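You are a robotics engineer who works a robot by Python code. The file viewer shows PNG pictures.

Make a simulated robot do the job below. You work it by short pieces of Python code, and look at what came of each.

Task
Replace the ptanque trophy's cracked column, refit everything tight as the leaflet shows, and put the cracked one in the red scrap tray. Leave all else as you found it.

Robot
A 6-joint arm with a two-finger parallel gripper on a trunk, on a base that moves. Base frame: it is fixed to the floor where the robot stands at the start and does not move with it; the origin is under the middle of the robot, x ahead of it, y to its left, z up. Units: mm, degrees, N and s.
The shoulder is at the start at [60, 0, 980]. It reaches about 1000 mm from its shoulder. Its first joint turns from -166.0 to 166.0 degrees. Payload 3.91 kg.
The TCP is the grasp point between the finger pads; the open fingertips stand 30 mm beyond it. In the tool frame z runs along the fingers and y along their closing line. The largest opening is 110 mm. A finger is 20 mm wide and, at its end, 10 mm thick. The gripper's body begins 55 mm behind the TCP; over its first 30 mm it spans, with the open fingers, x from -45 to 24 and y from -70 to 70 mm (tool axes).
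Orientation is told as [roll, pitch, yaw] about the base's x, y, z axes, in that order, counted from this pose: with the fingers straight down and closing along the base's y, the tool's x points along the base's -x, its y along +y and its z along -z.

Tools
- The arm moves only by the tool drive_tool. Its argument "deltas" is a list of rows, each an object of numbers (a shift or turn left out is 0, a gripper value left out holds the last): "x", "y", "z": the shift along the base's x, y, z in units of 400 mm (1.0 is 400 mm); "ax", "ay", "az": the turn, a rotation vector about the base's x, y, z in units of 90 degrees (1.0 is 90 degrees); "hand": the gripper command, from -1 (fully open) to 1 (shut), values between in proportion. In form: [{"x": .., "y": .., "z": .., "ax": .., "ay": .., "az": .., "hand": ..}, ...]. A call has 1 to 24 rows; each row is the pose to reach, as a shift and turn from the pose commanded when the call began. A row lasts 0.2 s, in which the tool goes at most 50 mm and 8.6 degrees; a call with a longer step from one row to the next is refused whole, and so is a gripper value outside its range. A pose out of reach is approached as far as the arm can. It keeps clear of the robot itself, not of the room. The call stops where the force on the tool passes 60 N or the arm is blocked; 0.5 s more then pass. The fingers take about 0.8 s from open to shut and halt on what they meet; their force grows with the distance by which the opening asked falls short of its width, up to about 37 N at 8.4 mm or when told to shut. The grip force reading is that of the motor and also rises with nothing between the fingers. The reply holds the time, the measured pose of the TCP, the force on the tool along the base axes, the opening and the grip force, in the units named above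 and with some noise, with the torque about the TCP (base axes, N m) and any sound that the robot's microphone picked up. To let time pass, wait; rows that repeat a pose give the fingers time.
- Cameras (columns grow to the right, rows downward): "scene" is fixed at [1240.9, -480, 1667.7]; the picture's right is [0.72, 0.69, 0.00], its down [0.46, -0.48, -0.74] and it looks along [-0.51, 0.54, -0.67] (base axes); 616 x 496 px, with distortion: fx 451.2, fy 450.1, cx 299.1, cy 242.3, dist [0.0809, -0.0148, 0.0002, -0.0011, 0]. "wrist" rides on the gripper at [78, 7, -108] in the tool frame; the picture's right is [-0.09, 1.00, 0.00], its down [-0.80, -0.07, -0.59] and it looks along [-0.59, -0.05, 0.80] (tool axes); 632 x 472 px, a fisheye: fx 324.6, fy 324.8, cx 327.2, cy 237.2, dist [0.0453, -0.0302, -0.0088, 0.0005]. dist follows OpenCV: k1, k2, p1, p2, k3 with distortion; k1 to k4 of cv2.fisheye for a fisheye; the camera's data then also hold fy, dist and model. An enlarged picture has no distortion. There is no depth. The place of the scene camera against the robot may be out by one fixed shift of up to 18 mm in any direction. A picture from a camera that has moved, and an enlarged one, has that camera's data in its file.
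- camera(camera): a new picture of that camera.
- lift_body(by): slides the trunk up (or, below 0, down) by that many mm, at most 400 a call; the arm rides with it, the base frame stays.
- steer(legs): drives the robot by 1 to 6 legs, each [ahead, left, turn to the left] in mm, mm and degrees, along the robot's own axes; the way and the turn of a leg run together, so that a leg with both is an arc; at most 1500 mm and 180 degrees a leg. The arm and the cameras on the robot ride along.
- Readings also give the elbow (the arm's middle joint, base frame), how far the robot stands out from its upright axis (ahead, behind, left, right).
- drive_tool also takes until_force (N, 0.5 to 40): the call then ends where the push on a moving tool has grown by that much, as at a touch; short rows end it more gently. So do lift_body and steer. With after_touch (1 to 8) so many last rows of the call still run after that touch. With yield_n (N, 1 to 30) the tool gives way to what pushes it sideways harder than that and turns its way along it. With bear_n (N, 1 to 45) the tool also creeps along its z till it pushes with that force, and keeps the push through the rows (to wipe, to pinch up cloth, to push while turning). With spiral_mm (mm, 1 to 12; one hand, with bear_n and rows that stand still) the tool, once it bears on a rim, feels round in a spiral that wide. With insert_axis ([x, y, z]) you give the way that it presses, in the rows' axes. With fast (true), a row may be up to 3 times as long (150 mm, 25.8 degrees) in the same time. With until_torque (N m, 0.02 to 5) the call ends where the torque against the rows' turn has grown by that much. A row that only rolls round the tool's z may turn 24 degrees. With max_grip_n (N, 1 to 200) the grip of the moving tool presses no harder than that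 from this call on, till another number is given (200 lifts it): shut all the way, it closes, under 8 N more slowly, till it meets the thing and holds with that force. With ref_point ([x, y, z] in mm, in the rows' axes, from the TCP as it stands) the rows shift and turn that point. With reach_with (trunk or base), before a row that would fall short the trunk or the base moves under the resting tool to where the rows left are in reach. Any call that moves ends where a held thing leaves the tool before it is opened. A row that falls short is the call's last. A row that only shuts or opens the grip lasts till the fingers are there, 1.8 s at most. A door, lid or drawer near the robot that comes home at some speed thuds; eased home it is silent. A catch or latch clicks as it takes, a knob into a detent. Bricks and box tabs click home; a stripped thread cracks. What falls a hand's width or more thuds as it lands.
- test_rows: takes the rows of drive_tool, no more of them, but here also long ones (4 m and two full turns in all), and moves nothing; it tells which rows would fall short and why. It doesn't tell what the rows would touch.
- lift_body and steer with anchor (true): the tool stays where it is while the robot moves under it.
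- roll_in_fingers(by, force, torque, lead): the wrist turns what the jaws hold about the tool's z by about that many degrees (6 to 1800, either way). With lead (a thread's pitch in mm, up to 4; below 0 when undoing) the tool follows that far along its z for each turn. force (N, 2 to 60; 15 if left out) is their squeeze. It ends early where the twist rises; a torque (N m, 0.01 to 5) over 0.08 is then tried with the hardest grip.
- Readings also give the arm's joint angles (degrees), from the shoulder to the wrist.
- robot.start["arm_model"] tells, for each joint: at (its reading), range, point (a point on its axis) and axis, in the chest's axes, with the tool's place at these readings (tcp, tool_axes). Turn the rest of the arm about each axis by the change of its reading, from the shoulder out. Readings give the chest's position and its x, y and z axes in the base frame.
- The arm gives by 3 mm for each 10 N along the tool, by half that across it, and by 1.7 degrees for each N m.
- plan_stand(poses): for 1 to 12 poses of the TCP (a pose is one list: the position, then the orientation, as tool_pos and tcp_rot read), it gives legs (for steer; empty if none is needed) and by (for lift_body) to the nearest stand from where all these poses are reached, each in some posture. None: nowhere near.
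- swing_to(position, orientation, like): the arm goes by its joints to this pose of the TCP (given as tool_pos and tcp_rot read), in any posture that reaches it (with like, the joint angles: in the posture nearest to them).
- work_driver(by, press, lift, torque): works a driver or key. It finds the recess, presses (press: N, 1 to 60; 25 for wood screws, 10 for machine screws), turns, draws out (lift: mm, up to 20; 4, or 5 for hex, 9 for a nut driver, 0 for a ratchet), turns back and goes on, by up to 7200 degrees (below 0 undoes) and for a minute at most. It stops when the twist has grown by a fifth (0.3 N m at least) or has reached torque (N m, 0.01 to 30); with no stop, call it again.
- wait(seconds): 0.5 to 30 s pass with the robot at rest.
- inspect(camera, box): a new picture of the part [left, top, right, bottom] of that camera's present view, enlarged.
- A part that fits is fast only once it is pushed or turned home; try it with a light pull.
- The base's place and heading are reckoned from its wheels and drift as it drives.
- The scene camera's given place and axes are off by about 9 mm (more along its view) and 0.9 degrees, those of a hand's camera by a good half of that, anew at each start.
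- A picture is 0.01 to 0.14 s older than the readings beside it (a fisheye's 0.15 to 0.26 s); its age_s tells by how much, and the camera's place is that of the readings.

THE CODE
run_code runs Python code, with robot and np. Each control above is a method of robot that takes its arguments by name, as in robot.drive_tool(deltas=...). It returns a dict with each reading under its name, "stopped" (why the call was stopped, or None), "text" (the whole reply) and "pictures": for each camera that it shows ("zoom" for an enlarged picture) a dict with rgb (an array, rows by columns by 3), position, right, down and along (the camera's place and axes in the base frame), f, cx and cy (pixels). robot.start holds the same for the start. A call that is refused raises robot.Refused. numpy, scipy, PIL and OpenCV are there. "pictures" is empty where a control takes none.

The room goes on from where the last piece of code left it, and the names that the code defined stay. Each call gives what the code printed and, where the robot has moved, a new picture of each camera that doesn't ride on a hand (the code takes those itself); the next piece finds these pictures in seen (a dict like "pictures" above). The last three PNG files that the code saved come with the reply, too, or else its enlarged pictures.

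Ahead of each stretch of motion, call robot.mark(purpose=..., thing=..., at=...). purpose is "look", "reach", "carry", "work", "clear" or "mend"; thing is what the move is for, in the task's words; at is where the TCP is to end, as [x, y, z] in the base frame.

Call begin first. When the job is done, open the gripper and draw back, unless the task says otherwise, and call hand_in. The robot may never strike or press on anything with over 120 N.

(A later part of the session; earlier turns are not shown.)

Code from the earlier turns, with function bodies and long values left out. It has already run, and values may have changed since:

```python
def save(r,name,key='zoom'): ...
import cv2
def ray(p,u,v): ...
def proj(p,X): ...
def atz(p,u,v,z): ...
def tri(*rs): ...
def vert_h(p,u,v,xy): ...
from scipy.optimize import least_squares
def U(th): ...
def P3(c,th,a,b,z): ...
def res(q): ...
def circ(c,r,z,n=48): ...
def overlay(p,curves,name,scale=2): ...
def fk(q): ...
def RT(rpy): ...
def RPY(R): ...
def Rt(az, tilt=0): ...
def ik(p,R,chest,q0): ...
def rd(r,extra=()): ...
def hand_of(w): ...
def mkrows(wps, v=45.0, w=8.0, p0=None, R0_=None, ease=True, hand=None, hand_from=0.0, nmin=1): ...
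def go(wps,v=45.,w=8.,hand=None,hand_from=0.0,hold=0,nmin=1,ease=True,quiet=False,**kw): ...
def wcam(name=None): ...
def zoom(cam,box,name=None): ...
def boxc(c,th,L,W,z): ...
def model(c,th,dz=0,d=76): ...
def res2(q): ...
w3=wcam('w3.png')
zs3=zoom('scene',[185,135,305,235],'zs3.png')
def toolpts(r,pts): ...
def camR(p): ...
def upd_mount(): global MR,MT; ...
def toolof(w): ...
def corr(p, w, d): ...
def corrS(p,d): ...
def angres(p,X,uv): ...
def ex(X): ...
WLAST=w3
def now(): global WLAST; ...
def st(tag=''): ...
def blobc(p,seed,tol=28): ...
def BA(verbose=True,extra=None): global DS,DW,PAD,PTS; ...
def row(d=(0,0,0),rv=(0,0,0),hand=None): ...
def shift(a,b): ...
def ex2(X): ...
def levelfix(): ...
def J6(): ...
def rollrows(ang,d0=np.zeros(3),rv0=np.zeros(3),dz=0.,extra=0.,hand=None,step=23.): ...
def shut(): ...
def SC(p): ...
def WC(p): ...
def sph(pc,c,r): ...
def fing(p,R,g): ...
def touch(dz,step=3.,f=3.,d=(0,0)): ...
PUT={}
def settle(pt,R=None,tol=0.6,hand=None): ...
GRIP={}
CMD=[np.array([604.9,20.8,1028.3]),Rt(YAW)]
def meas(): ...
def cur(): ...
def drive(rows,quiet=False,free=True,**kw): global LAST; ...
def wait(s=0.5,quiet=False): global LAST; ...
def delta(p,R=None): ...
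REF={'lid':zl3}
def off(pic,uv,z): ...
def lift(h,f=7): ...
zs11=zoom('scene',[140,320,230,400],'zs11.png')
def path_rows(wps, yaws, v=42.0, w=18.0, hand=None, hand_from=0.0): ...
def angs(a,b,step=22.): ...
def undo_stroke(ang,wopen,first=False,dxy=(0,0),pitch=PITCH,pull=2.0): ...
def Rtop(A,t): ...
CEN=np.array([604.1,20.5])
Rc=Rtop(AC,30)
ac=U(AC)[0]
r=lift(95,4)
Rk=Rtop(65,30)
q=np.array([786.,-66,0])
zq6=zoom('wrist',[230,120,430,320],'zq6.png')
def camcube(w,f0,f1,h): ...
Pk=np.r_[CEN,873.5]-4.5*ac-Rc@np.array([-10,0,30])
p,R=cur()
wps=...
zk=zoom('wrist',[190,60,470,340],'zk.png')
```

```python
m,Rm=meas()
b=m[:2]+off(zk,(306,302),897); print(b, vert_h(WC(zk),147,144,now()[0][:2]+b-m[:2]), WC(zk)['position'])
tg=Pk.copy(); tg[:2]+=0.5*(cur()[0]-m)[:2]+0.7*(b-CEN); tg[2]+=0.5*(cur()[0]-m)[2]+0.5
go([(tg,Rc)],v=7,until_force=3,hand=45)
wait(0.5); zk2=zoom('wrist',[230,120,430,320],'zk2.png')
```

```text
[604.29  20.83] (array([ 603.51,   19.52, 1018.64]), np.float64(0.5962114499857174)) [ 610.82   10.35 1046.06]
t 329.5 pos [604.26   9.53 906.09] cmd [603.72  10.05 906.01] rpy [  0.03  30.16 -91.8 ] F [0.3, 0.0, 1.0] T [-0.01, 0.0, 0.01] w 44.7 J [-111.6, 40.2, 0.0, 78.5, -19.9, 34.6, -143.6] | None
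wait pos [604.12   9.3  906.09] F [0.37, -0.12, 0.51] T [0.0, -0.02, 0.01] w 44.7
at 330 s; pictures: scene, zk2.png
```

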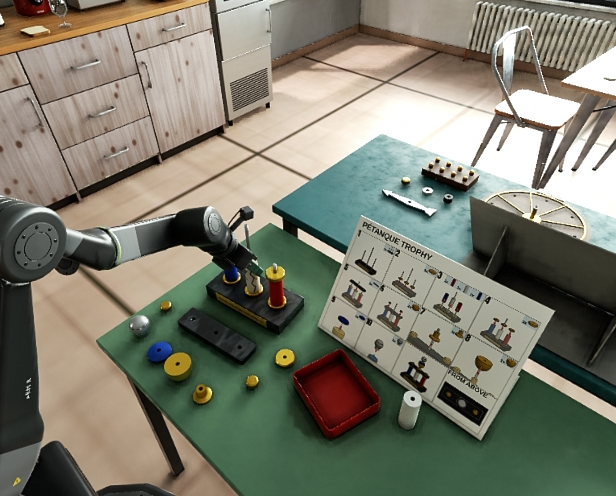

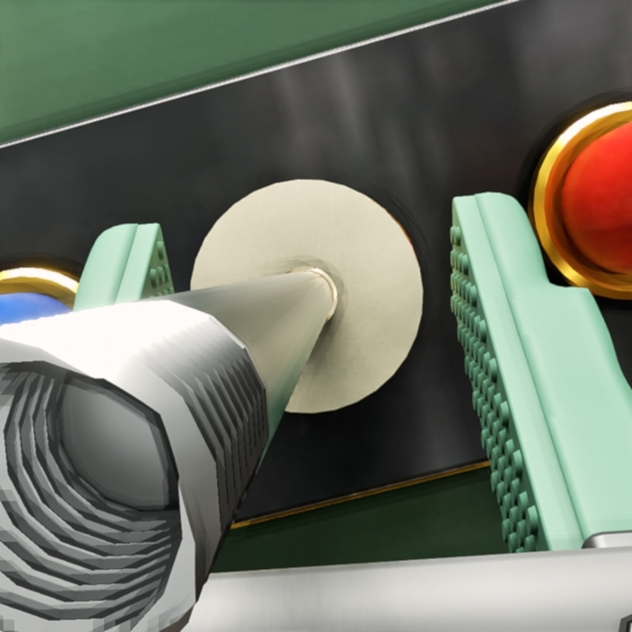

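```python
m,Rm=meas(); corner=m+Rm@[-10,0,30]
b=m[:2]+off(zk2,(307,296),897); print(b,corner)
d=np.r_[(b-4.5*ac[:2]-corner[:2])*0.8,0]; print(d)
drive([row(d,hand=41)]*2,quiet=True)
drive([row(hand=0)],max_grip_n=30,quiet=True); wait(0.5); GRIP['col']=cur()
REF['col0']=zoom('wrist',[230,120,430,320],'zk3.png')
robot.mark(purpose='carry',thing="cracked column (to the red scrap tray)",at=[940,-50,862])
r=lift(110,6)
```

```text
[604.19  20.13] [604.33  15.73 875.13]
[-0.24 -0.08  0.  ]
wait pos [603.76   9.92 904.89] F [1.01, 0.73, 0.18] T [0.0, -0.01, 0.03] w 33.5
t 336.7 pos [ 603.47    9.21 1015.54] cmd [ 603.48    9.83 1015.92] rpy [  0.17  30.06 -91.6 ] F [-0.4, -0.4, 0.4] T [0.0, 0.03, -0.03] w 33.5 J [-111.8, 33.8, 0.0, 68.9, -14.8, 50.2, -150.4] | None
at 337 s; pictures: scene, zk3.png
```

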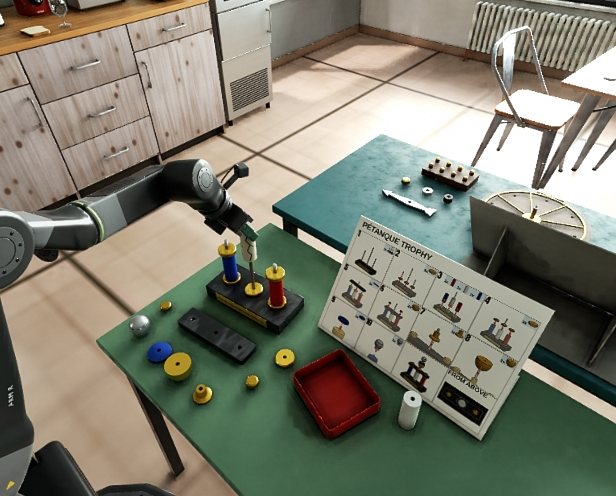

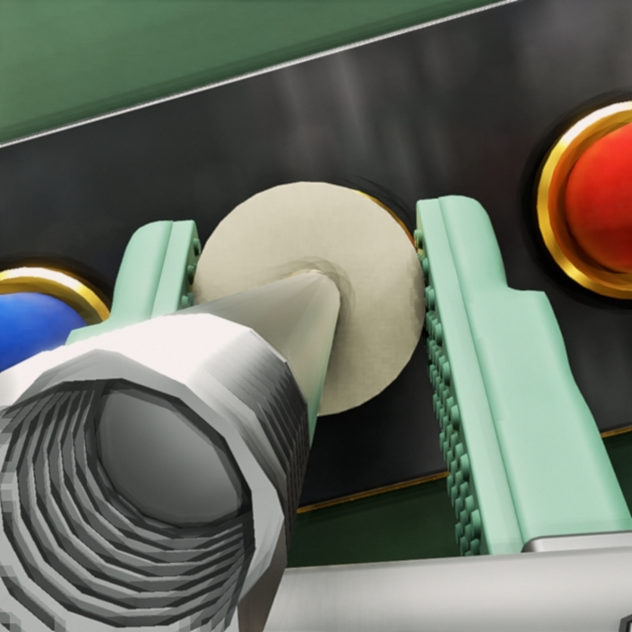

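```python
r=lift(114,6); assert r['stopped'] is None
wait(0.5); COLUP=(cur(),meas())
REF['col']=zoom('wrist',[230,120,430,320],'zk4.png')
REF['colS']=zoom('scene',[210,170,290,250],'zs20.png')
ztr=zoom('scene',[280,335,400,445],'ztr.png')
```

```text
t 341.8 pos [ 603.42    9.83 1129.11] cmd [ 603.47    9.83 1129.76] rpy [  0.19  29.97 -91.64] F [0.2, -0.2, -0.8] T [0.01, -0.03, -0.03] w 33.5 J [-111.9, 31.1, 0.0, 54.2, -12.3, 67.1, -155.1] | None
wait pos [ 603.23   10.03 1128.6 ] F [0.43, 0.39, -0.62] T [0.01, 0.01, 0.03] w 33.5
at 342 s; pictures: scene, zk4.png, zs20.png, ztr.png
```

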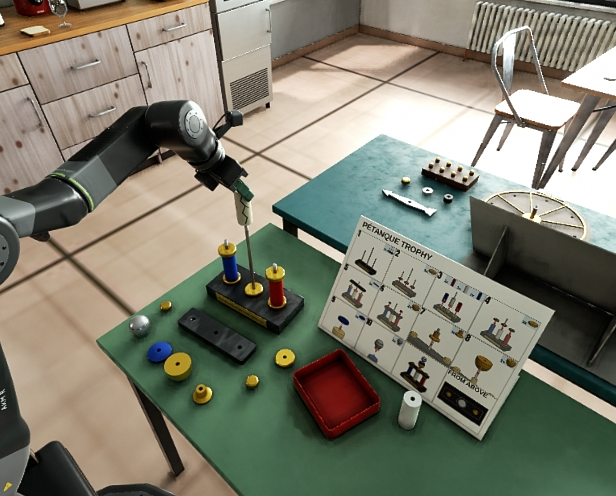

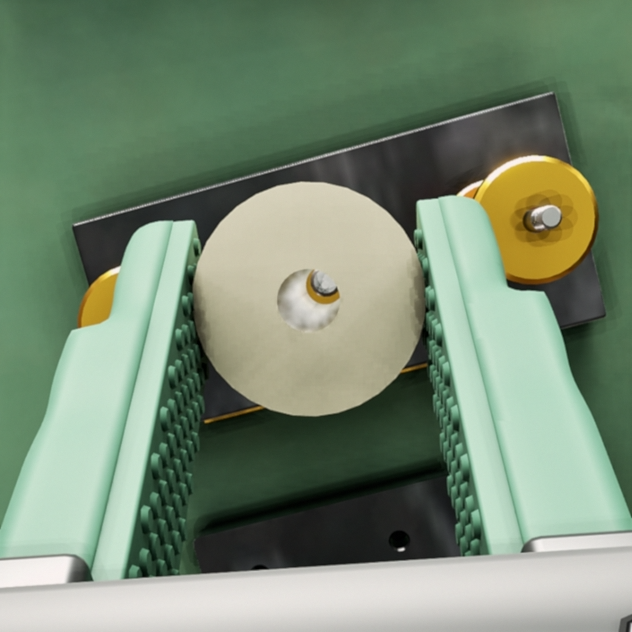

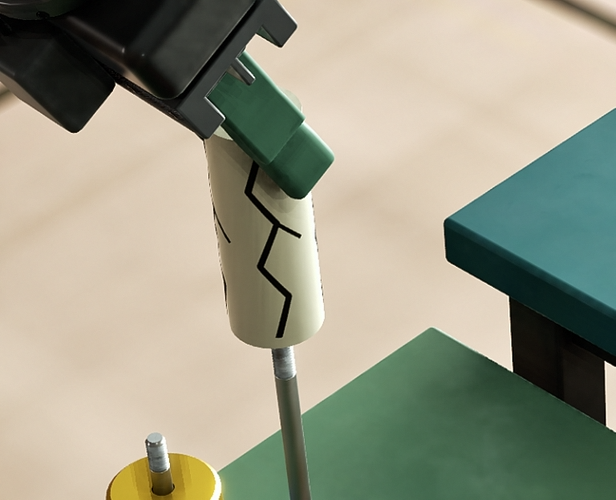

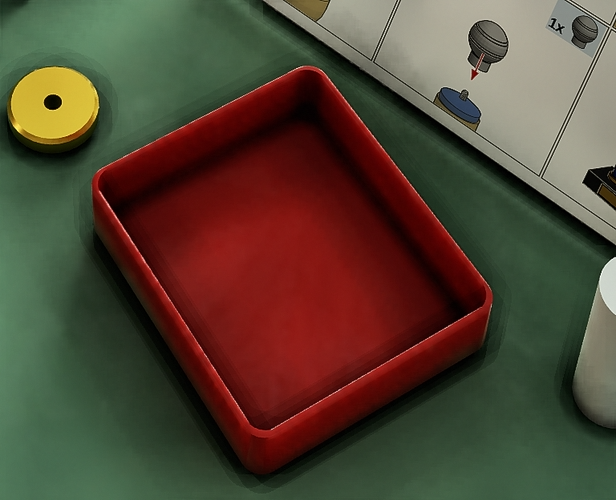

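```python
tc=np.array([atz(SC(ztr),*q,797) for q in [(89,176),(314,60),(497,296),(260,445)]]); print(tc,tc.mean(0))
print(vert_h(SC(ztr),262,475,tc[3][:2]+[-2,3]))
robot.mark(purpose='carry',thing="cracked column (to the red scrap tray)",at=[930,-52,860])
Rtr=Rtop(55,30); at_=U(55)[0]
q=np.r_[tc.mean(0)[:2],0]-10.8*at_
wps=[((650,-20,1127),Rtop(84,30)),((840,-62,1040),Rtop(66,30)),(q+[0,0,945],Rtr),(q+[0,0,872],None)]
print(robot.test_rows(deltas=mkrows(wps))['text'])
go(wps,v=40)
touch(-20,step=2.5,f=2.5)
ztr2=zoom('scene',[270,300,430,440],'ztr2.png')
```

```text
[[ 844.98  -85.84  797.  ]
 [ 881.72   36.41  797.  ]
 [1022.11   -5.47  797.  ]
 [ 988.57 -129.83  797.  ]] [934.35 -46.18 797.  ]
(array([ 987.69, -125.99,  761.51]), np.float64(1.4043528343217726))
every row is in reach
t 345.4 pos [927.67 -53.88 871.71] cmd [928.05 -54.8  871.94] rpy [  -0.12   30.05 -125.02] F [0.2, -0.6, -1.4] T [0.01, 0.01, -0.01] w 33.5 J [-81.9, 38.3, 0.0, 90.4, -29.1, 26.7, -130.5] | None
t 347.1 pos [928.13 -54.57 861.91] cmd [928.05 -54.8  861.91] rpy [  -0.08   30.03 -125.03] F [-0.6, -0.4, -0.8] T [-0.02, 0.05, 0.0] w 33.5 J [-81.8, 39.1, 0.0, 91.0, -30.3, 25.5, -129.2] | stopped in row 6: the force on the tool changed by as much as was asked; the commanded pose now lies on the row's line, as far along as the tool got
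at 347 s; pictures: scene, ztr2.png
```

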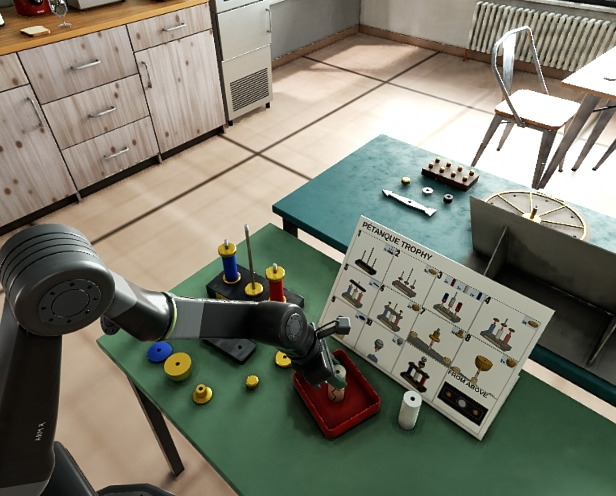

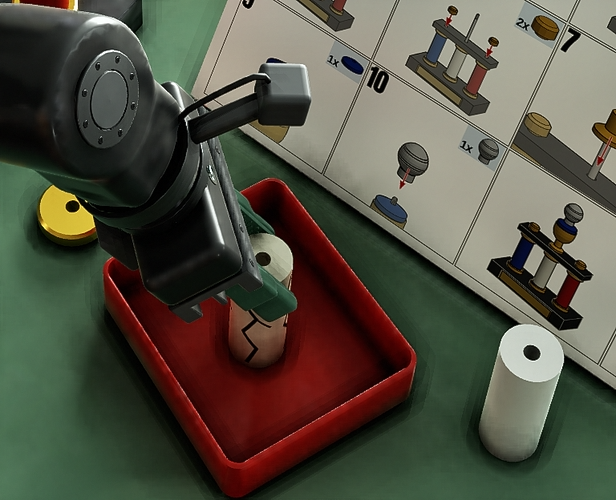

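```python
robot.mark(purpose='clear',thing="cracked column",at=[928,-55,910])
drive([row((0,0,-0.5)),row((0,0,-0.5),hand=56)],quiet=True)
Rs=Rtop(52,30); as_=U(52)[0]; SP=np.array([1078.5,11.])
Ps=np.r_[SP,826.7]-4.5*as_-Rs@np.array([-10,0,30]); print(Ps)
robot.mark(purpose='reach',thing="spare white column",at=Ps.round(1).tolist())
p,R=cur()
wps=[(p+[-3,-4,48],None),((1010,-40,915),None),(Ps-6*as_+[0,0,42],Rs)]
print(robot.test_rows(deltas=mkrows(wps))['text'])
go(wps,v=35)
wait(0.5,True); zu=zoom('wrist',[230,100,430,300],'zu.png'); zs21=zoom('scene',[355,345,465,445],'zs21.png')
```

```text
[1071.83    2.46  857.68]
every row is in reach
t 350.6 pos [1066.31   -1.14  898.91] cmd [1067.77   -2.04  899.53] rpy [  -0.08   29.99 -127.89] F [-0.4, -0.5, -0.1] T [-0.05, -0.03, -0.03] w 56.2 J [-70.5, 46.8, 0.0, 66.3, -13.8, 38.8, -153.7] | None
at 351 s; pictures: scene, zu.png, zs21.png
```

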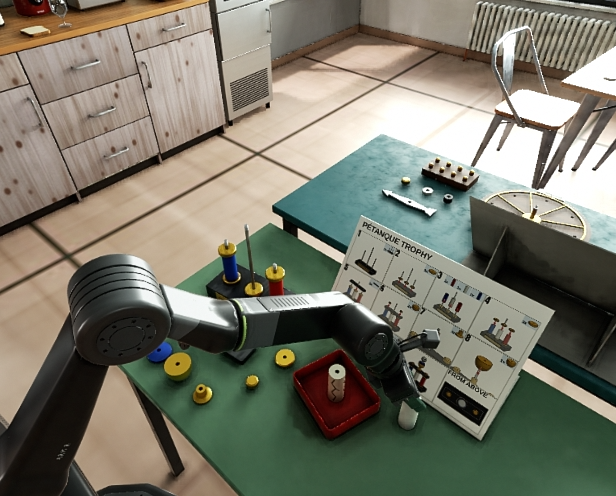

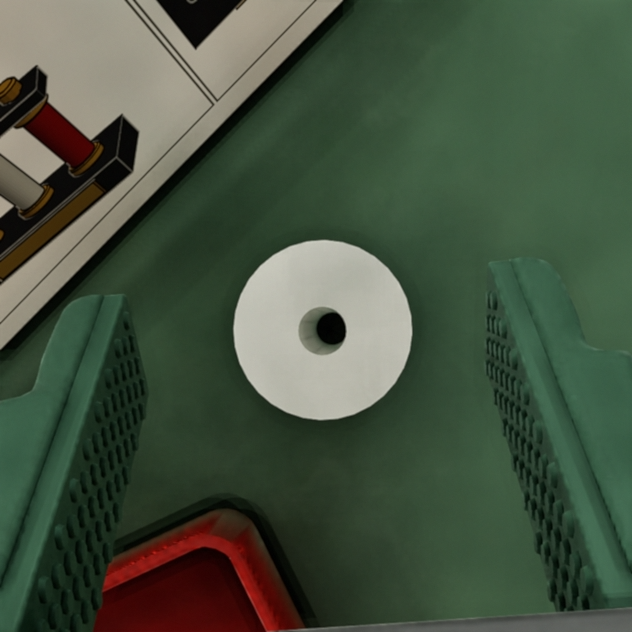

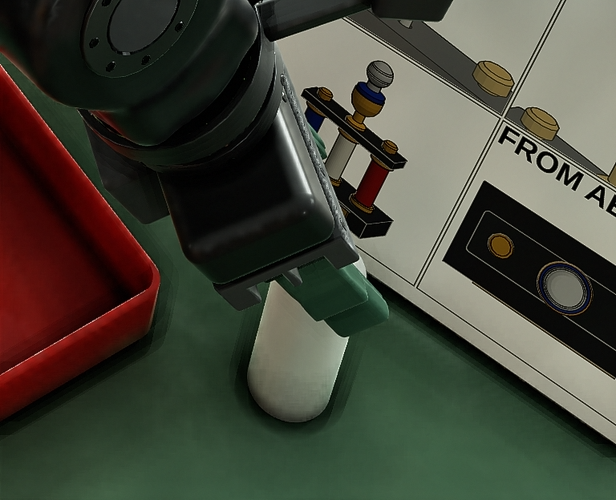

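```python
def circfit(pic,seed,tol,Dia):
    im=cv2.GaussianBlur(np.ascontiguousarray(pic['rgb']),(0,0),1.0)
    m=np.zeros((im.shape[0]+2,im.shape[1]+2),np.uint8)
    cv2.floodFill(im.copy(),m,tuple(int(a) for a in seed),0,(tol,)*3,(tol,)*3,4|cv2.FLOODFILL_MASK_ONLY|cv2.FLOODFILL_FIXED_RANGE|(255<<8))
    c=max(cv2.findContours(m[1:-1,1:-1],cv2.RETR_EXTERNAL,cv2.CHAIN_APPROX_NONE)[0],key=len)[:,0].astype(float)
    return c,cv2.fitEllipse(c.astype(np.float32))
c,e=circfit(zu,(323,270),60,34); print(e)
c0,e0=circfit(REF['col'],(309,230),55,34); print(e0)
def hcirc(pic,c,z):
    P=np.array([atz(WC(pic),u,v,z) for u,v in c[::4]]); s=least_squares(lambda q:np.hypot(P[:,0]-q[0],P[:,1]-q[1])-q[2],[P[:,0].mean(),P[:,1].mean(),17],loss='soft_l1',f_scale=0.2); return s.x
print(hcirc(zu,c,849.5), now()[0], meas()[0])
```

```text
((322.3150329589844, 329.4583435058594), (177.50534057617188, 178.67750549316406), 5.741104602813721)
((309.38458251953125, 296.5638732910156), (215.80166625976562, 236.48638916015625), 168.70140075683594)
[1075.88   10.12   16.76] [1065.67   -1.36  898.33] [1066.38   -1.23  898.92]
at 351 s; pictures: none, as the robot has not moved
```

```python
m=meas()[0]; SP=np.array([1076.6,10.25])
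tg=np.r_[SP,826.5]-4.5*as_-Rs@np.array([-10,0,30]); tg+=0.5*(cur()[0]-m)
go([(tg+[0,0,20],Rs),(tg,None)],v=16,hand=46)
wait(0.5,True); zu2=zoom('wrist',[230,120,430,320],'zu2.png')
c,e=circfit(zu2,(311,230),60,34); print(e)
m,Rm=meas(); corner=m+Rm@[-10,0,30]; h=hcirc(zu2,c,849.3); b=h[:2]+(m-now()[0])[:2]; print(h,b,corner)
d=np.r_[(b-4.5*as_[:2]-corner[:2]),0]; print(d)
```

```text
t 352.2 pos [1069.97    0.57  857.54] cmd [1070.49    1.15  857.74] rpy [  -0.09   29.72 -128.39] F [-0.1, 0.6, 0.2] T [-0.04, -0.01, 0.02] w 46.0 J [-70.2, 50.2, 0.0, 67.8, -15.5, 34.3, -151.4] | None
((303.00067138671875, 293.4459533691406), (232.7235107421875, 233.853759765625), 157.30764770507812)
[1076.76    8.58   16.82] [1076.64    9.02] [1074.33    4.76  826.83]
[-0.45  0.71  0.  ]
at 353 s; pictures: scene, zu2.png
```

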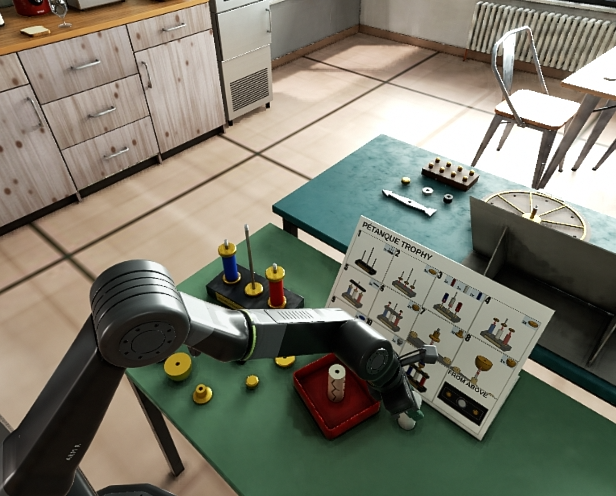

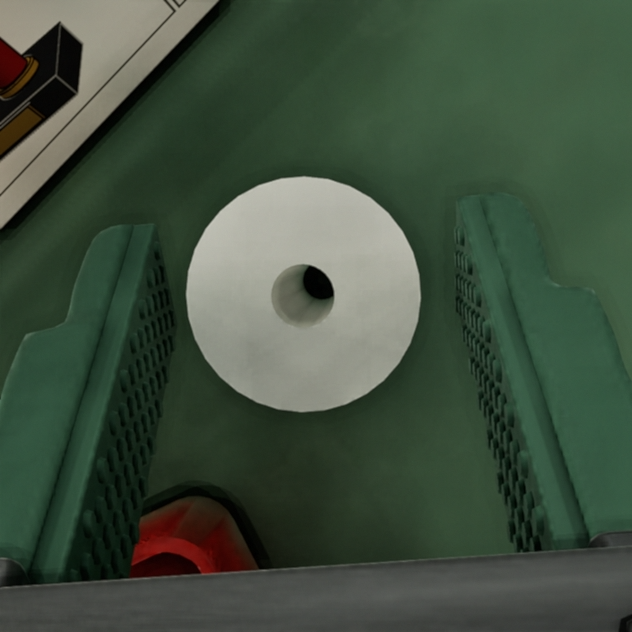

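```python
drive([row(d,hand=41)]*2,quiet=True)
drive([row(hand=0)],max_grip_n=200,quiet=True); wait(0.5)
zu3=zoom('wrist',[230,120,430,320],'zu3.png'); print(circfit(zu3,(311,230),60,34)[1])
robot.mark(purpose='carry',thing="spare white column (onto the centre rod)",at=[603.5,9.8,905])
p,R=cur(); pu=COLUP[0][0]
wps=[(p+[-2,-4,40],None),((1030,-35,990),None),((850,-60,1090),Rtop(66,30)),((660,-15,1136),Rtop(84,30)),(pu+[0,0,4],Rc),(pu+[0,0,-3],None)]
print(robot.test_rows(deltas=mkrows(wps,v=40))['text'])
go(wps,v=40); wait(0.6)
zu4=zoom('wrist',[230,120,430,320],'zu4.png'); zu5=zoom('wrist',[305,190,355,240],'zu5.png')
zs22=zoom('scene',[210,170,290,250],'zs22.png')
```

```text
wait pos [1069.43    2.56  857.49] F [-0.07, -0.12, -0.03] T [0.01, 0.03, -0.02] w 33.7
((306.4229431152344, 296.43353271484375), (218.537109375, 238.2521209716797), 4.32782506942749)
every row is in reach
t 359.4 pos [ 604.28   10.09 1126.13] cmd [ 603.63    9.88 1126.63] rpy [  0.15  30.12 -92.19] F [0.2, 0.7, -0.8] T [0.0, -0.03, -0.01] w 33.7 J [-112.0, 31.2, 0.0, 54.6, -12.7, 66.6, -154.3] | None
wait pos [ 604.28   10.04 1126.03] F [-0.15, 0.01, -0.34] T [0.0, 0.0, -0.01] w 33.7
at 360 s; pictures: scene, zu4.png, zu5.png, zs22.png
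```

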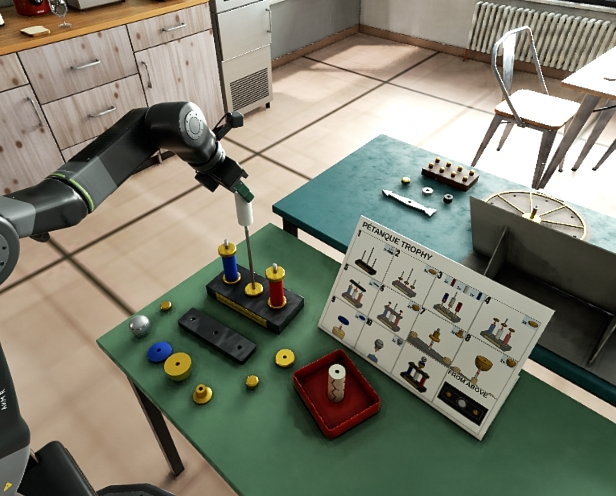

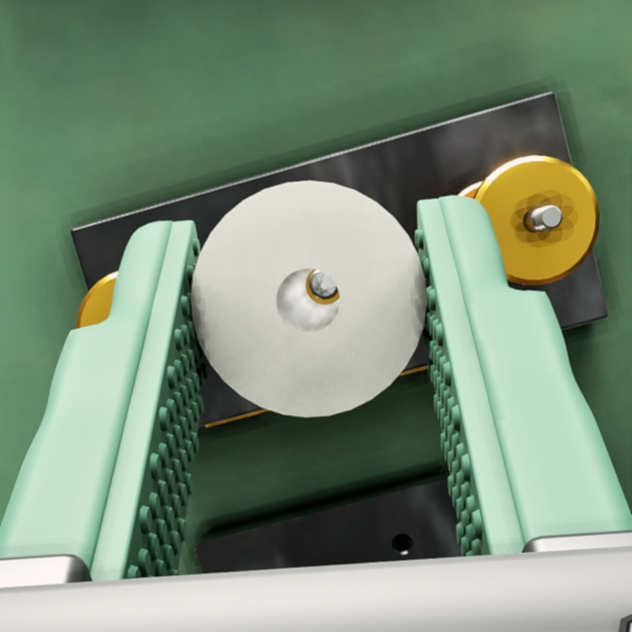

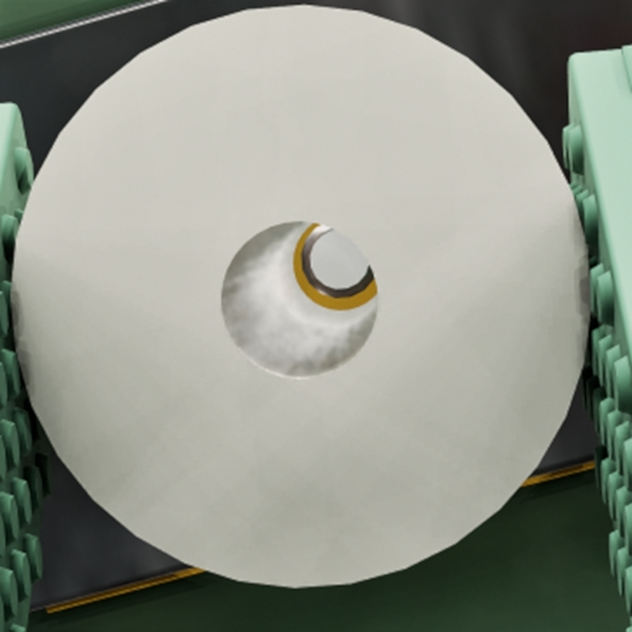

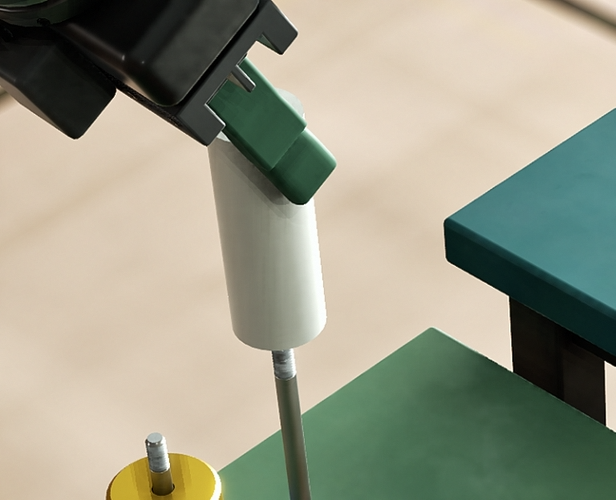

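```python
def lower(h,f=4,slow=20,step=10):
    zs=list(np.arange(4,min(slow,h)+.1,4)); 
    if h>zs[-1]+.01: zs+=list(np.linspace(zs[-1],h,int(np.ceil((h-zs[-1])/step))+1)[1:])
    return drive([row((0,0,-z)) for z in zs],until_force=f)
r=lower(110,3.5)
zs23=zoom('scene',[200,190,320,300],'zs23.png')
```

```text
t 362.1 pos [ 604.45   10.61 1100.22] cmd [ 603.63    9.88 1100.22] rpy [ -0.1   30.38 -92.27] F [-2.1, 0.8, -0.8] T [0.12, 0.13, 0.0] w 33.7 J [-111.9, 31.2, 0.0, 58.9, -13.0, 62.2, -153.3] | stopped in row 7: the force on the tool changed by as much as was asked; the commanded pose now lies on the row's line, as far along as the tool got
at 362 s; pictures: scene, zs23.png
```

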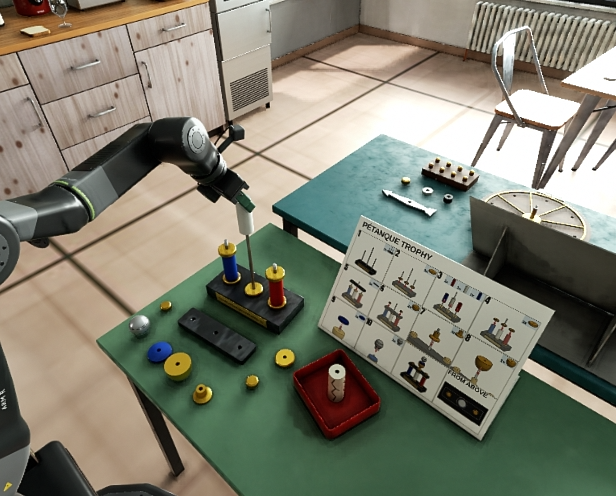

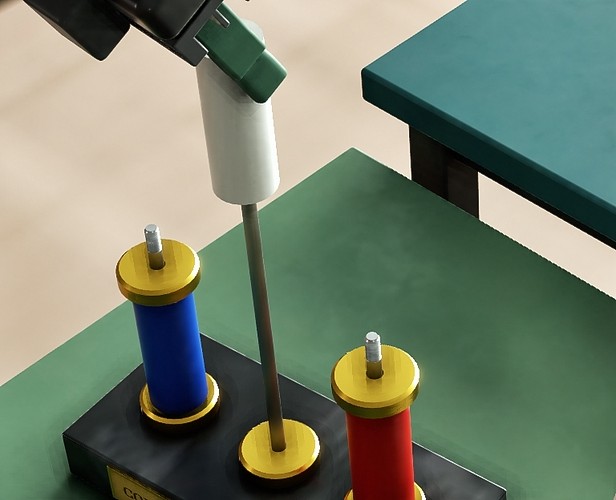

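```python
def slide(ztarget,dxy=(0,0),f=6,step=10):
    h=cur()[0][2]-ztarget; zs=np.r_[3,np.linspace(3,h,max(1,int(np.ceil((h-3)/step)))+1)[1:]]
    p0=cur()[0]; r=drive([row((dxy[0],dxy[1],-z)) for z in zs],until_force=f)
    if r['stopped']: CMD[0][:2]=p0[:2]+dxy
    return r
r=slide(1000,(-0.6,0.4))
```

```text
t 366.6 pos [ 603.38   10.34 1000.75] cmd [ 603.03   10.28 1000.  ] rpy [  0.05  30.17 -92.2 ] F [-2.3, 1.3, 0.2] T [-0.02, 0.01, 0.01] w 33.7 J [-111.8, 34.4, 0.0, 70.6, -15.6, 47.9, -148.9] | None
at 367 s; pictures: scene
```

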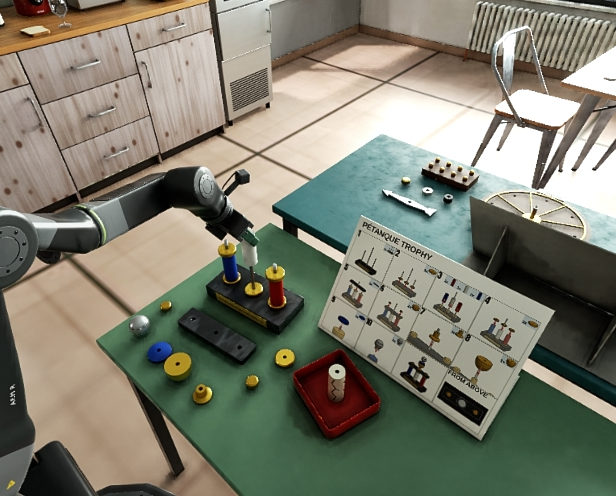

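```python
r=slide(913,(-0.3,0.2))
if r['stopped'] is None: touch(-13,step=2.2,f=4)
wait(0.5); zs24=zoom('scene',[212,220,302,310],'zs24.png')
```

```text
t 370.8 pos [604.    10.59 912.83] cmd [602.98  10.5  912.97] rpy [  0.19  30.19 -92.21] F [-0.3, -0.1, -0.1] T [0.02, -0.03, 0.03] w 33.7 J [-111.7, 39.7, 0.0, 78.0, -20.0, 35.8, -143.2] | None
t 372.7 pos [603.32  10.33 903.68] cmd [602.98  10.5  903.68] rpy [  0.17  30.21 -92.16] F [0.2, 0.3, -0.9] T [-0.01, -0.06, 0.03] w 33.7 J [-111.7, 40.4, 0.0, 78.6, -20.6, 34.6, -142.4] | stopped in row 6: the force on the tool changed by as much as was asked; the commanded pose now lies on the row's line, as far along as the tool got
wait pos [603.32  10.27 903.68] F [0.05, 0.16, -0.25] T [0.01, 0.0, 0.01] w 33.7
at 373 s; pictures: scene, zs24.png
```

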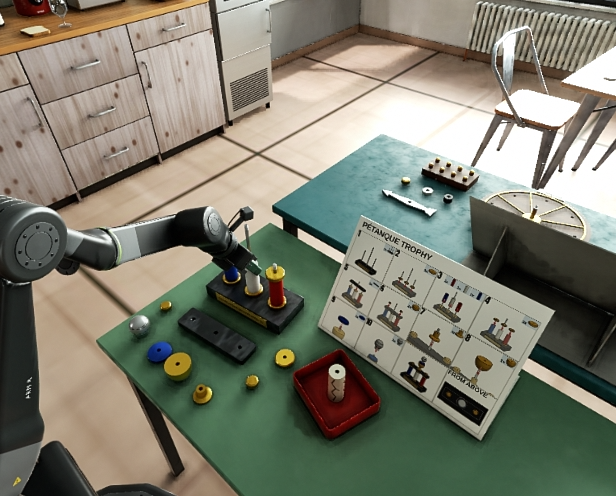

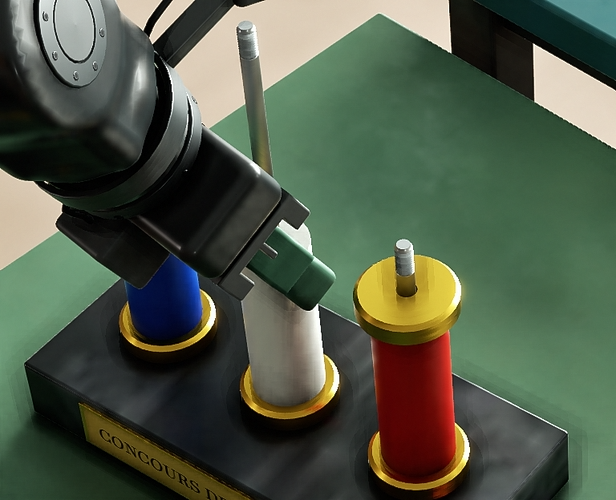

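```python
robot.mark(purpose='clear',thing="new white column",at=[602,-35,933])
drive([row(hand=50)],quiet=True)
robot.mark(purpose='reach',thing="cap for the new column",at=PUT['cap'][0].round(1).tolist())
p,R=cur(); q,Rq=PUT['cap']
wps=[(p-12*ac+[0,0,14],None),(p-45*ac+[0,0,28],None),((635,-70,935),Rtop(85,30)),((735,-85,905),Rtop(72,30)),(q+[0,0,50],Rq),(q+[0,0,10],None)]
go(wps,v=38,hand=58,hand_from=0.45)
wait(0.5,True); zq7=zoom('wrist',[230,120,430,320],'zq7.png')
```

```text
t 377.1 pos [784.76 -66.75 801.1 ] cmd [785.49 -66.16 801.68] rpy [  -0.07   30.16 -114.86] F [1.1, 0.1, -0.2] T [0.02, 0.0, 0.0] w 57.8 J [-93.6, 42.1, 0.0, 103.9, -64.1, 15.0, -92.1] | None
at 378 s; pictures: scene, zq7.png
```

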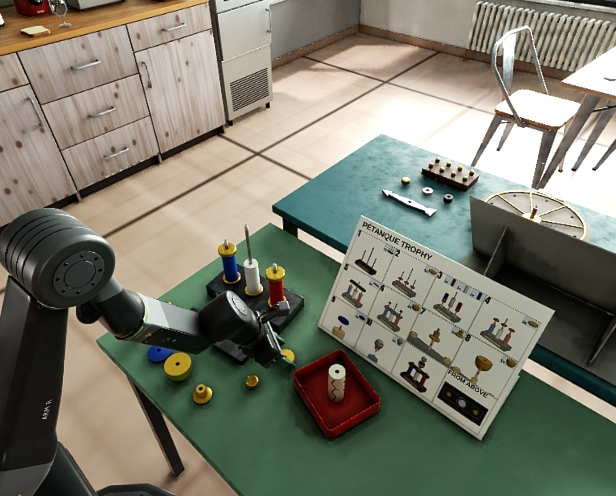

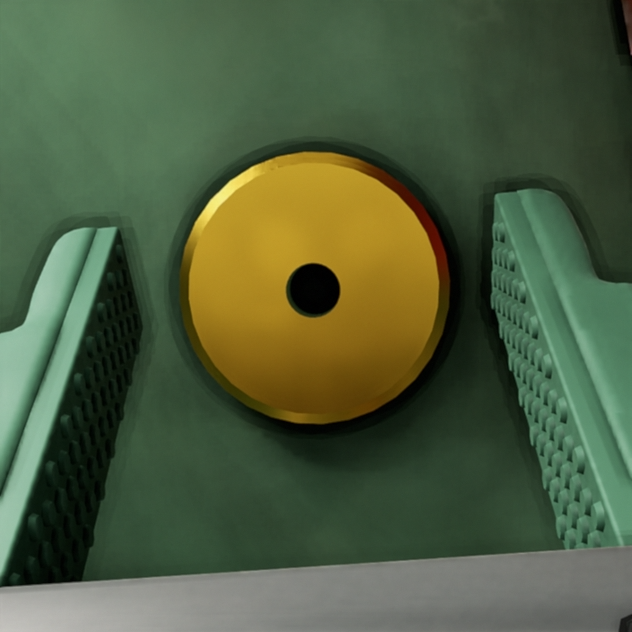

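```python
def rel(pic,uv,dz):
    # xy of a point seen at uv, dz above the TCP, relative to the TCP; pic may be an older zoom (hand-fixed geometry)
    q=dict(pic)
    for k in('position','right','down','along'): q[k]=WLAST[k]
    p,R=now(); return atz(WC(q),uv[0],uv[1],p[2]+dz)[:2]-p[:2]
m=meas()[0]
dxy=rel(zq7,(313,290),770.6-m[2])-rel(zq6,(312,297),770.6-791.8); print(dxy)
d=np.r_[dxy*0.8,791.9-m[2]]
drive([row(d*k,hand=54) for k in (.4,.75,1)],until_force=3)
drive([row(hand=0)],max_grip_n=22,quiet=True); wait(0.5)
zq8=zoom('wrist',[230,120,430,320],'zq8.png')
```

```text
[0.22 0.86]
t 378.7 pos [786.78 -66.12 792.94] cmd [785.89 -65.6  792.57] rpy [   0.07   30.03 -114.9 ] F [-0.2, 0.5, -0.7] T [0.0, 0.0, 0.01] w 53.6 J [-93.0, 43.1, 0.0, 104.1, -68.4, 14.3, -88.3] | None
wait pos [785.63 -65.76 792.81] F [0.85, -0.03, 0.06] T [-0.02, -0.01, 0.0] w 45.6
at 381 s; pictures: scene, zq8.png
```

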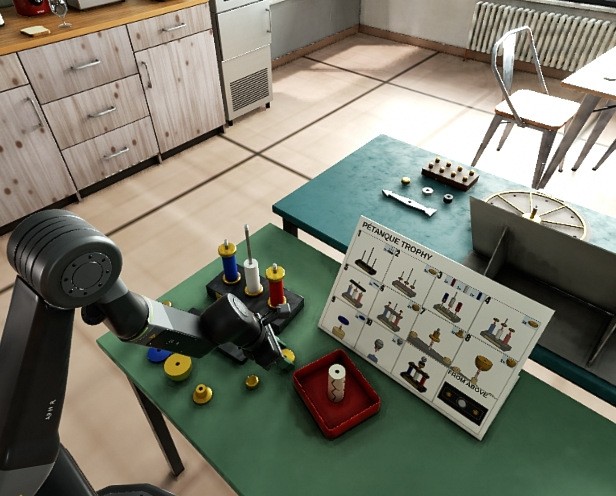

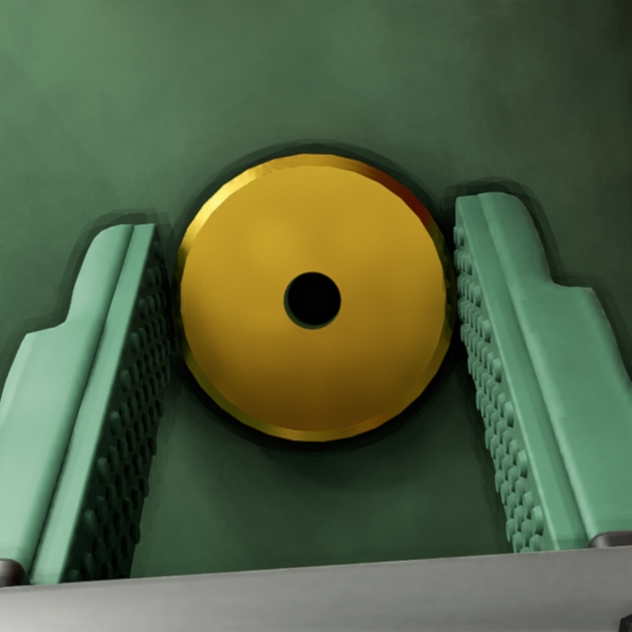

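```python
robot.mark(purpose='carry',thing="cap for the new column (onto the centre rod)",at=[603.2,10.8,930])
p,R=cur(); g=GRIP['cap'][0]; pu=np.array([g[0],g[1]+0.5,1060])
wps=[(p+[0,0,30],None),(p+[-5,0,90],None),((745,-62,985),Rtop(72,30)),((645,-25,1070),Rtop(84,30)),(pu+[0,0,9],Rc),(pu,None)]
go(wps,v=38); wait(0.6)
zq9=zoom('wrist',[230,120,430,320],'zq9.png'); zq10=zoom('wrist',[305,190,355,240],'zq10.png')
```

```text
t 384.1 pos [ 602.08   11.07 1060.02] cmd [ 602.96   10.96 1060.  ] rpy [ -0.15  30.03 -92.32] F [-1.0, 0.8, -0.2] T [0.02, 0.0, 0.01] w 45.5 J [-111.9, 32.5, 0.0, 63.5, -13.5, 56.8, -151.7] | None
wait pos [ 602.18   11.07 1060.12] F [-0.07, -0.22, -0.41] T [-0.02, 0.0, 0.02] w 45.5
at 385 s; pictures: scene, zq9.png, zq10.png
```

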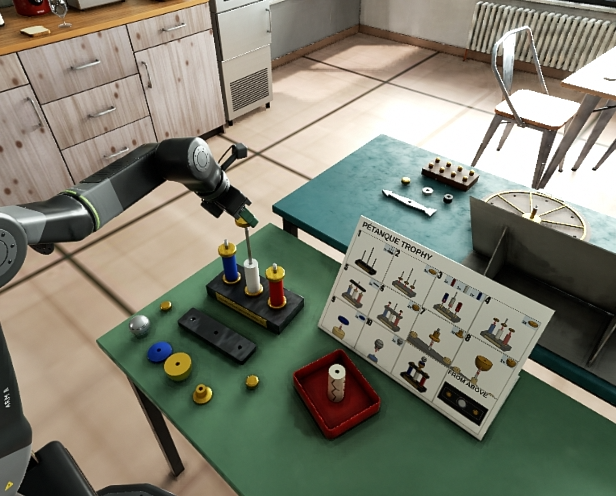

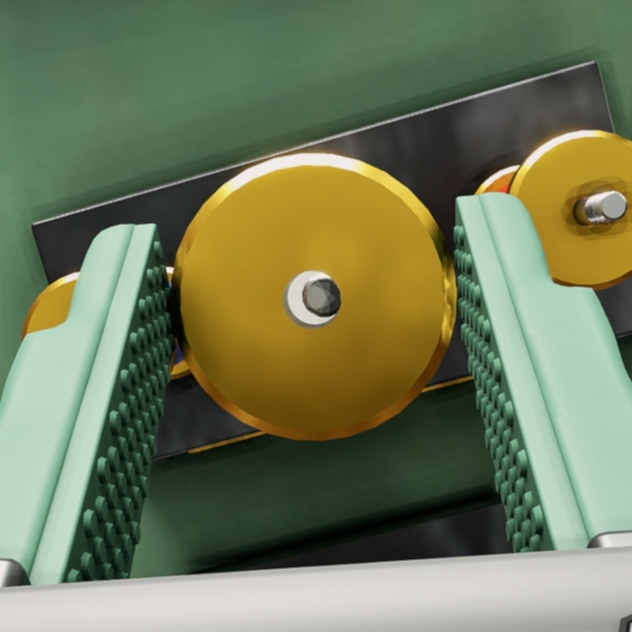

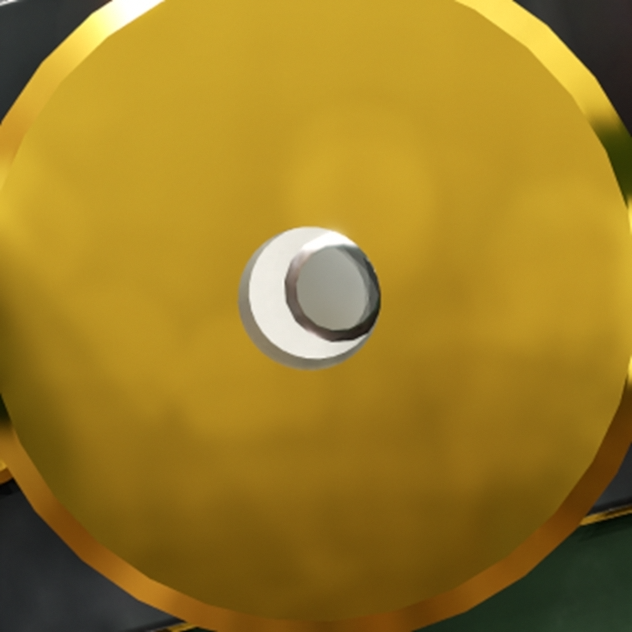

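```python
def relz(pic,uv,dz):
    p,R=now(); return atz(WC(pic),uv[0],uv[1],p[2]+dz)[:2]-p[:2]
m=meas()[0]
dxy=relz(zq10,(333,292),1019.5-m[2])-relz(zq10,(310,298),-22.2); print(dxy)
p0=cur()[0]
r=drive([row((dxy[0],dxy[1],-z)) for z in (1.5,4,7,10,14,19,25)],until_force=3)
if r['stopped'] is None:
    r=slide(938,f=5)
    if r['stopped'] is None: touch(-13,step=2.2,f=3)
zs25=zoom('scene',[212,220,302,310],'zs25.png'); zq11=zoom('wrist',[230,120,430,320],'zq11.png')
```

```text
[ 0.81 -0.37]
t 386.9 pos [ 604.32   11.   1036.32] cmd [ 604.32   11.   1036.32] rpy [ -0.36  30.07 -92.42] F [-1.4, 0.9, 0.4] T [0.0, 0.03, 0.05] w 45.5 J [-111.7, 33.0, 0.0, 66.4, -13.9, 53.2, -151.0] | stopped in row 7: the force on the tool changed by as much as was asked; the commanded pose now lies on the row's line, as far along as the tool got
at 387 s; pictures: scene, zs25.png, zq11.png
```

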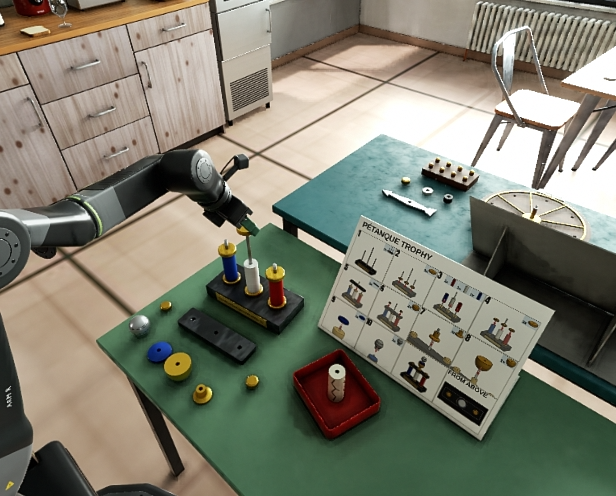

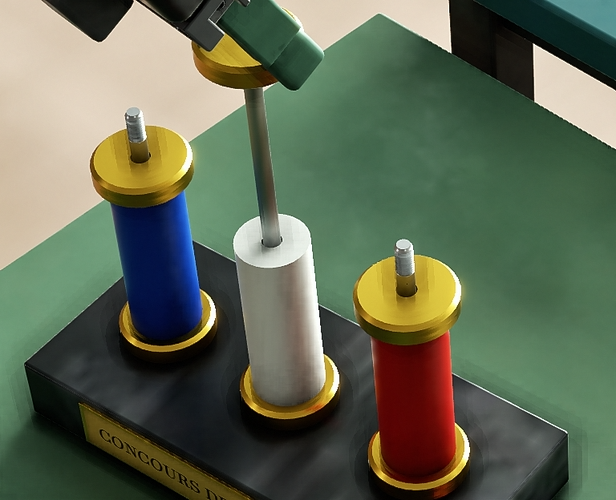

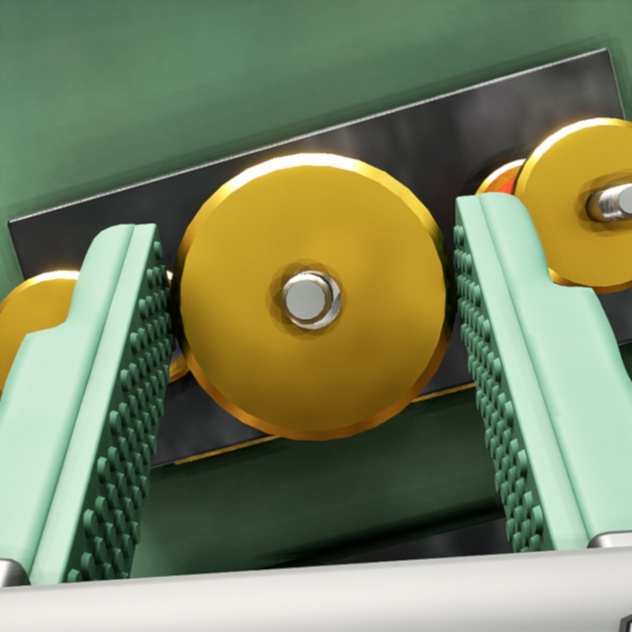

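```python
CMD[0][:2]=p0[:2]+dxy; CMD[1]=Rc.copy()
r=slide(938,(-0.7,0.35),f=6)
if r['stopped'] is None: touch(-13,step=2.2,f=3.5)
zs25=zoom('scene',[212,220,302,310],'zs25.png'); zq11=zoom('wrist',[230,120,430,320],'zq11.png')
```

```text
t 391.4 pos [603.52  12.21 937.88] cmd [603.16  11.19 937.98] rpy [ -0.02  29.79 -91.9 ] F [-1.1, -1.0, -0.5] T [0.02, -0.01, -0.01] w 45.5 J [-111.7, 38.2, 0.0, 75.6, -17.6, 39.5, -146.1] | None
t 393.3 pos [603.64  11.36 928.83] cmd [603.16  11.19 928.83] rpy [ -0.06  29.83 -91.9 ] F [0.0, 0.3, 0.5] T [0.0, 0.05, 0.03] w 45.5 J [-111.6, 38.7, 0.0, 76.3, -18.1, 38.4, -145.5] | stopped in row 6: the force on the tool changed by as much as was asked; the commanded pose now lies on the row's line, as far along as the tool got
at 393 s; pictures: scene, zs25.png, zq11.png
```

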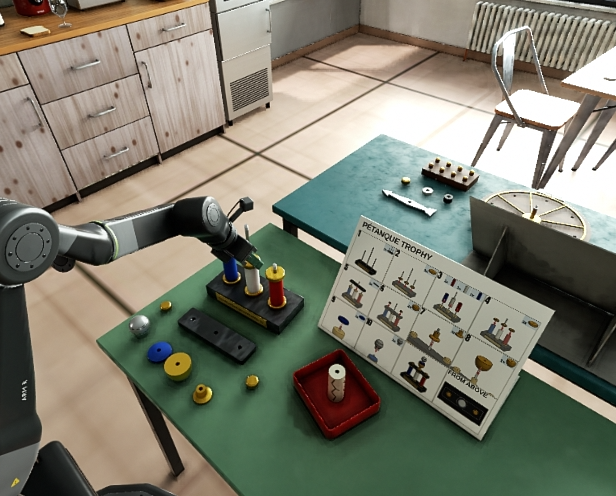

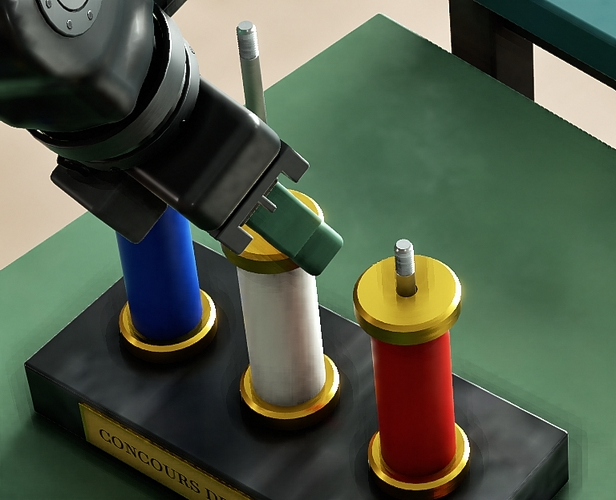

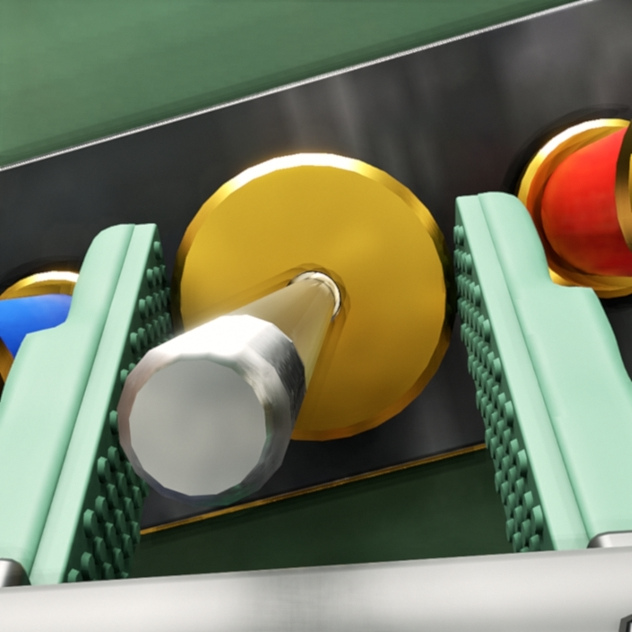

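```python
robot.mark(purpose='clear',thing="cap on the new column",at=[601,-50,978])
drive([row(hand=59)],quiet=True)
q,Rq=PUT['plate']
robot.mark(purpose='reach',thing="trophy's top plate",at=q.round(1).tolist())
p,R=cur()
wps=[(p-25*ac+[0,0,28],None),(p-65*ac+[0,0,48],Rtop(80,30)),((602,-112,935),Rtop(45,30)),(q+[-6,0,60],Rq),(q+[0,0,12],None)]
go(wps,v=38,hand=76,hand_from=0.4)
wait(0.5,True); zp6=zoom('wrist',[200,0,460,260],'zp6.png')
zs26=zoom('scene',[212,220,302,310],'zs26.png')
```

```text
t 397.3 pos [ 609.43 -124.6   806.13] cmd [ 609.49 -124.12  804.5 ] rpy [  -0.08   30.27 -171.92] F [-0.3, 0.3, -0.1] T [0.01, 0.01, 0.01] w 75.2 J [-122.2, 47.6, 0.0, 86.9, -31.5, 62.2, -47.5] | None
at 398 s; pictures: scene, zp6.png, zs26.png
```

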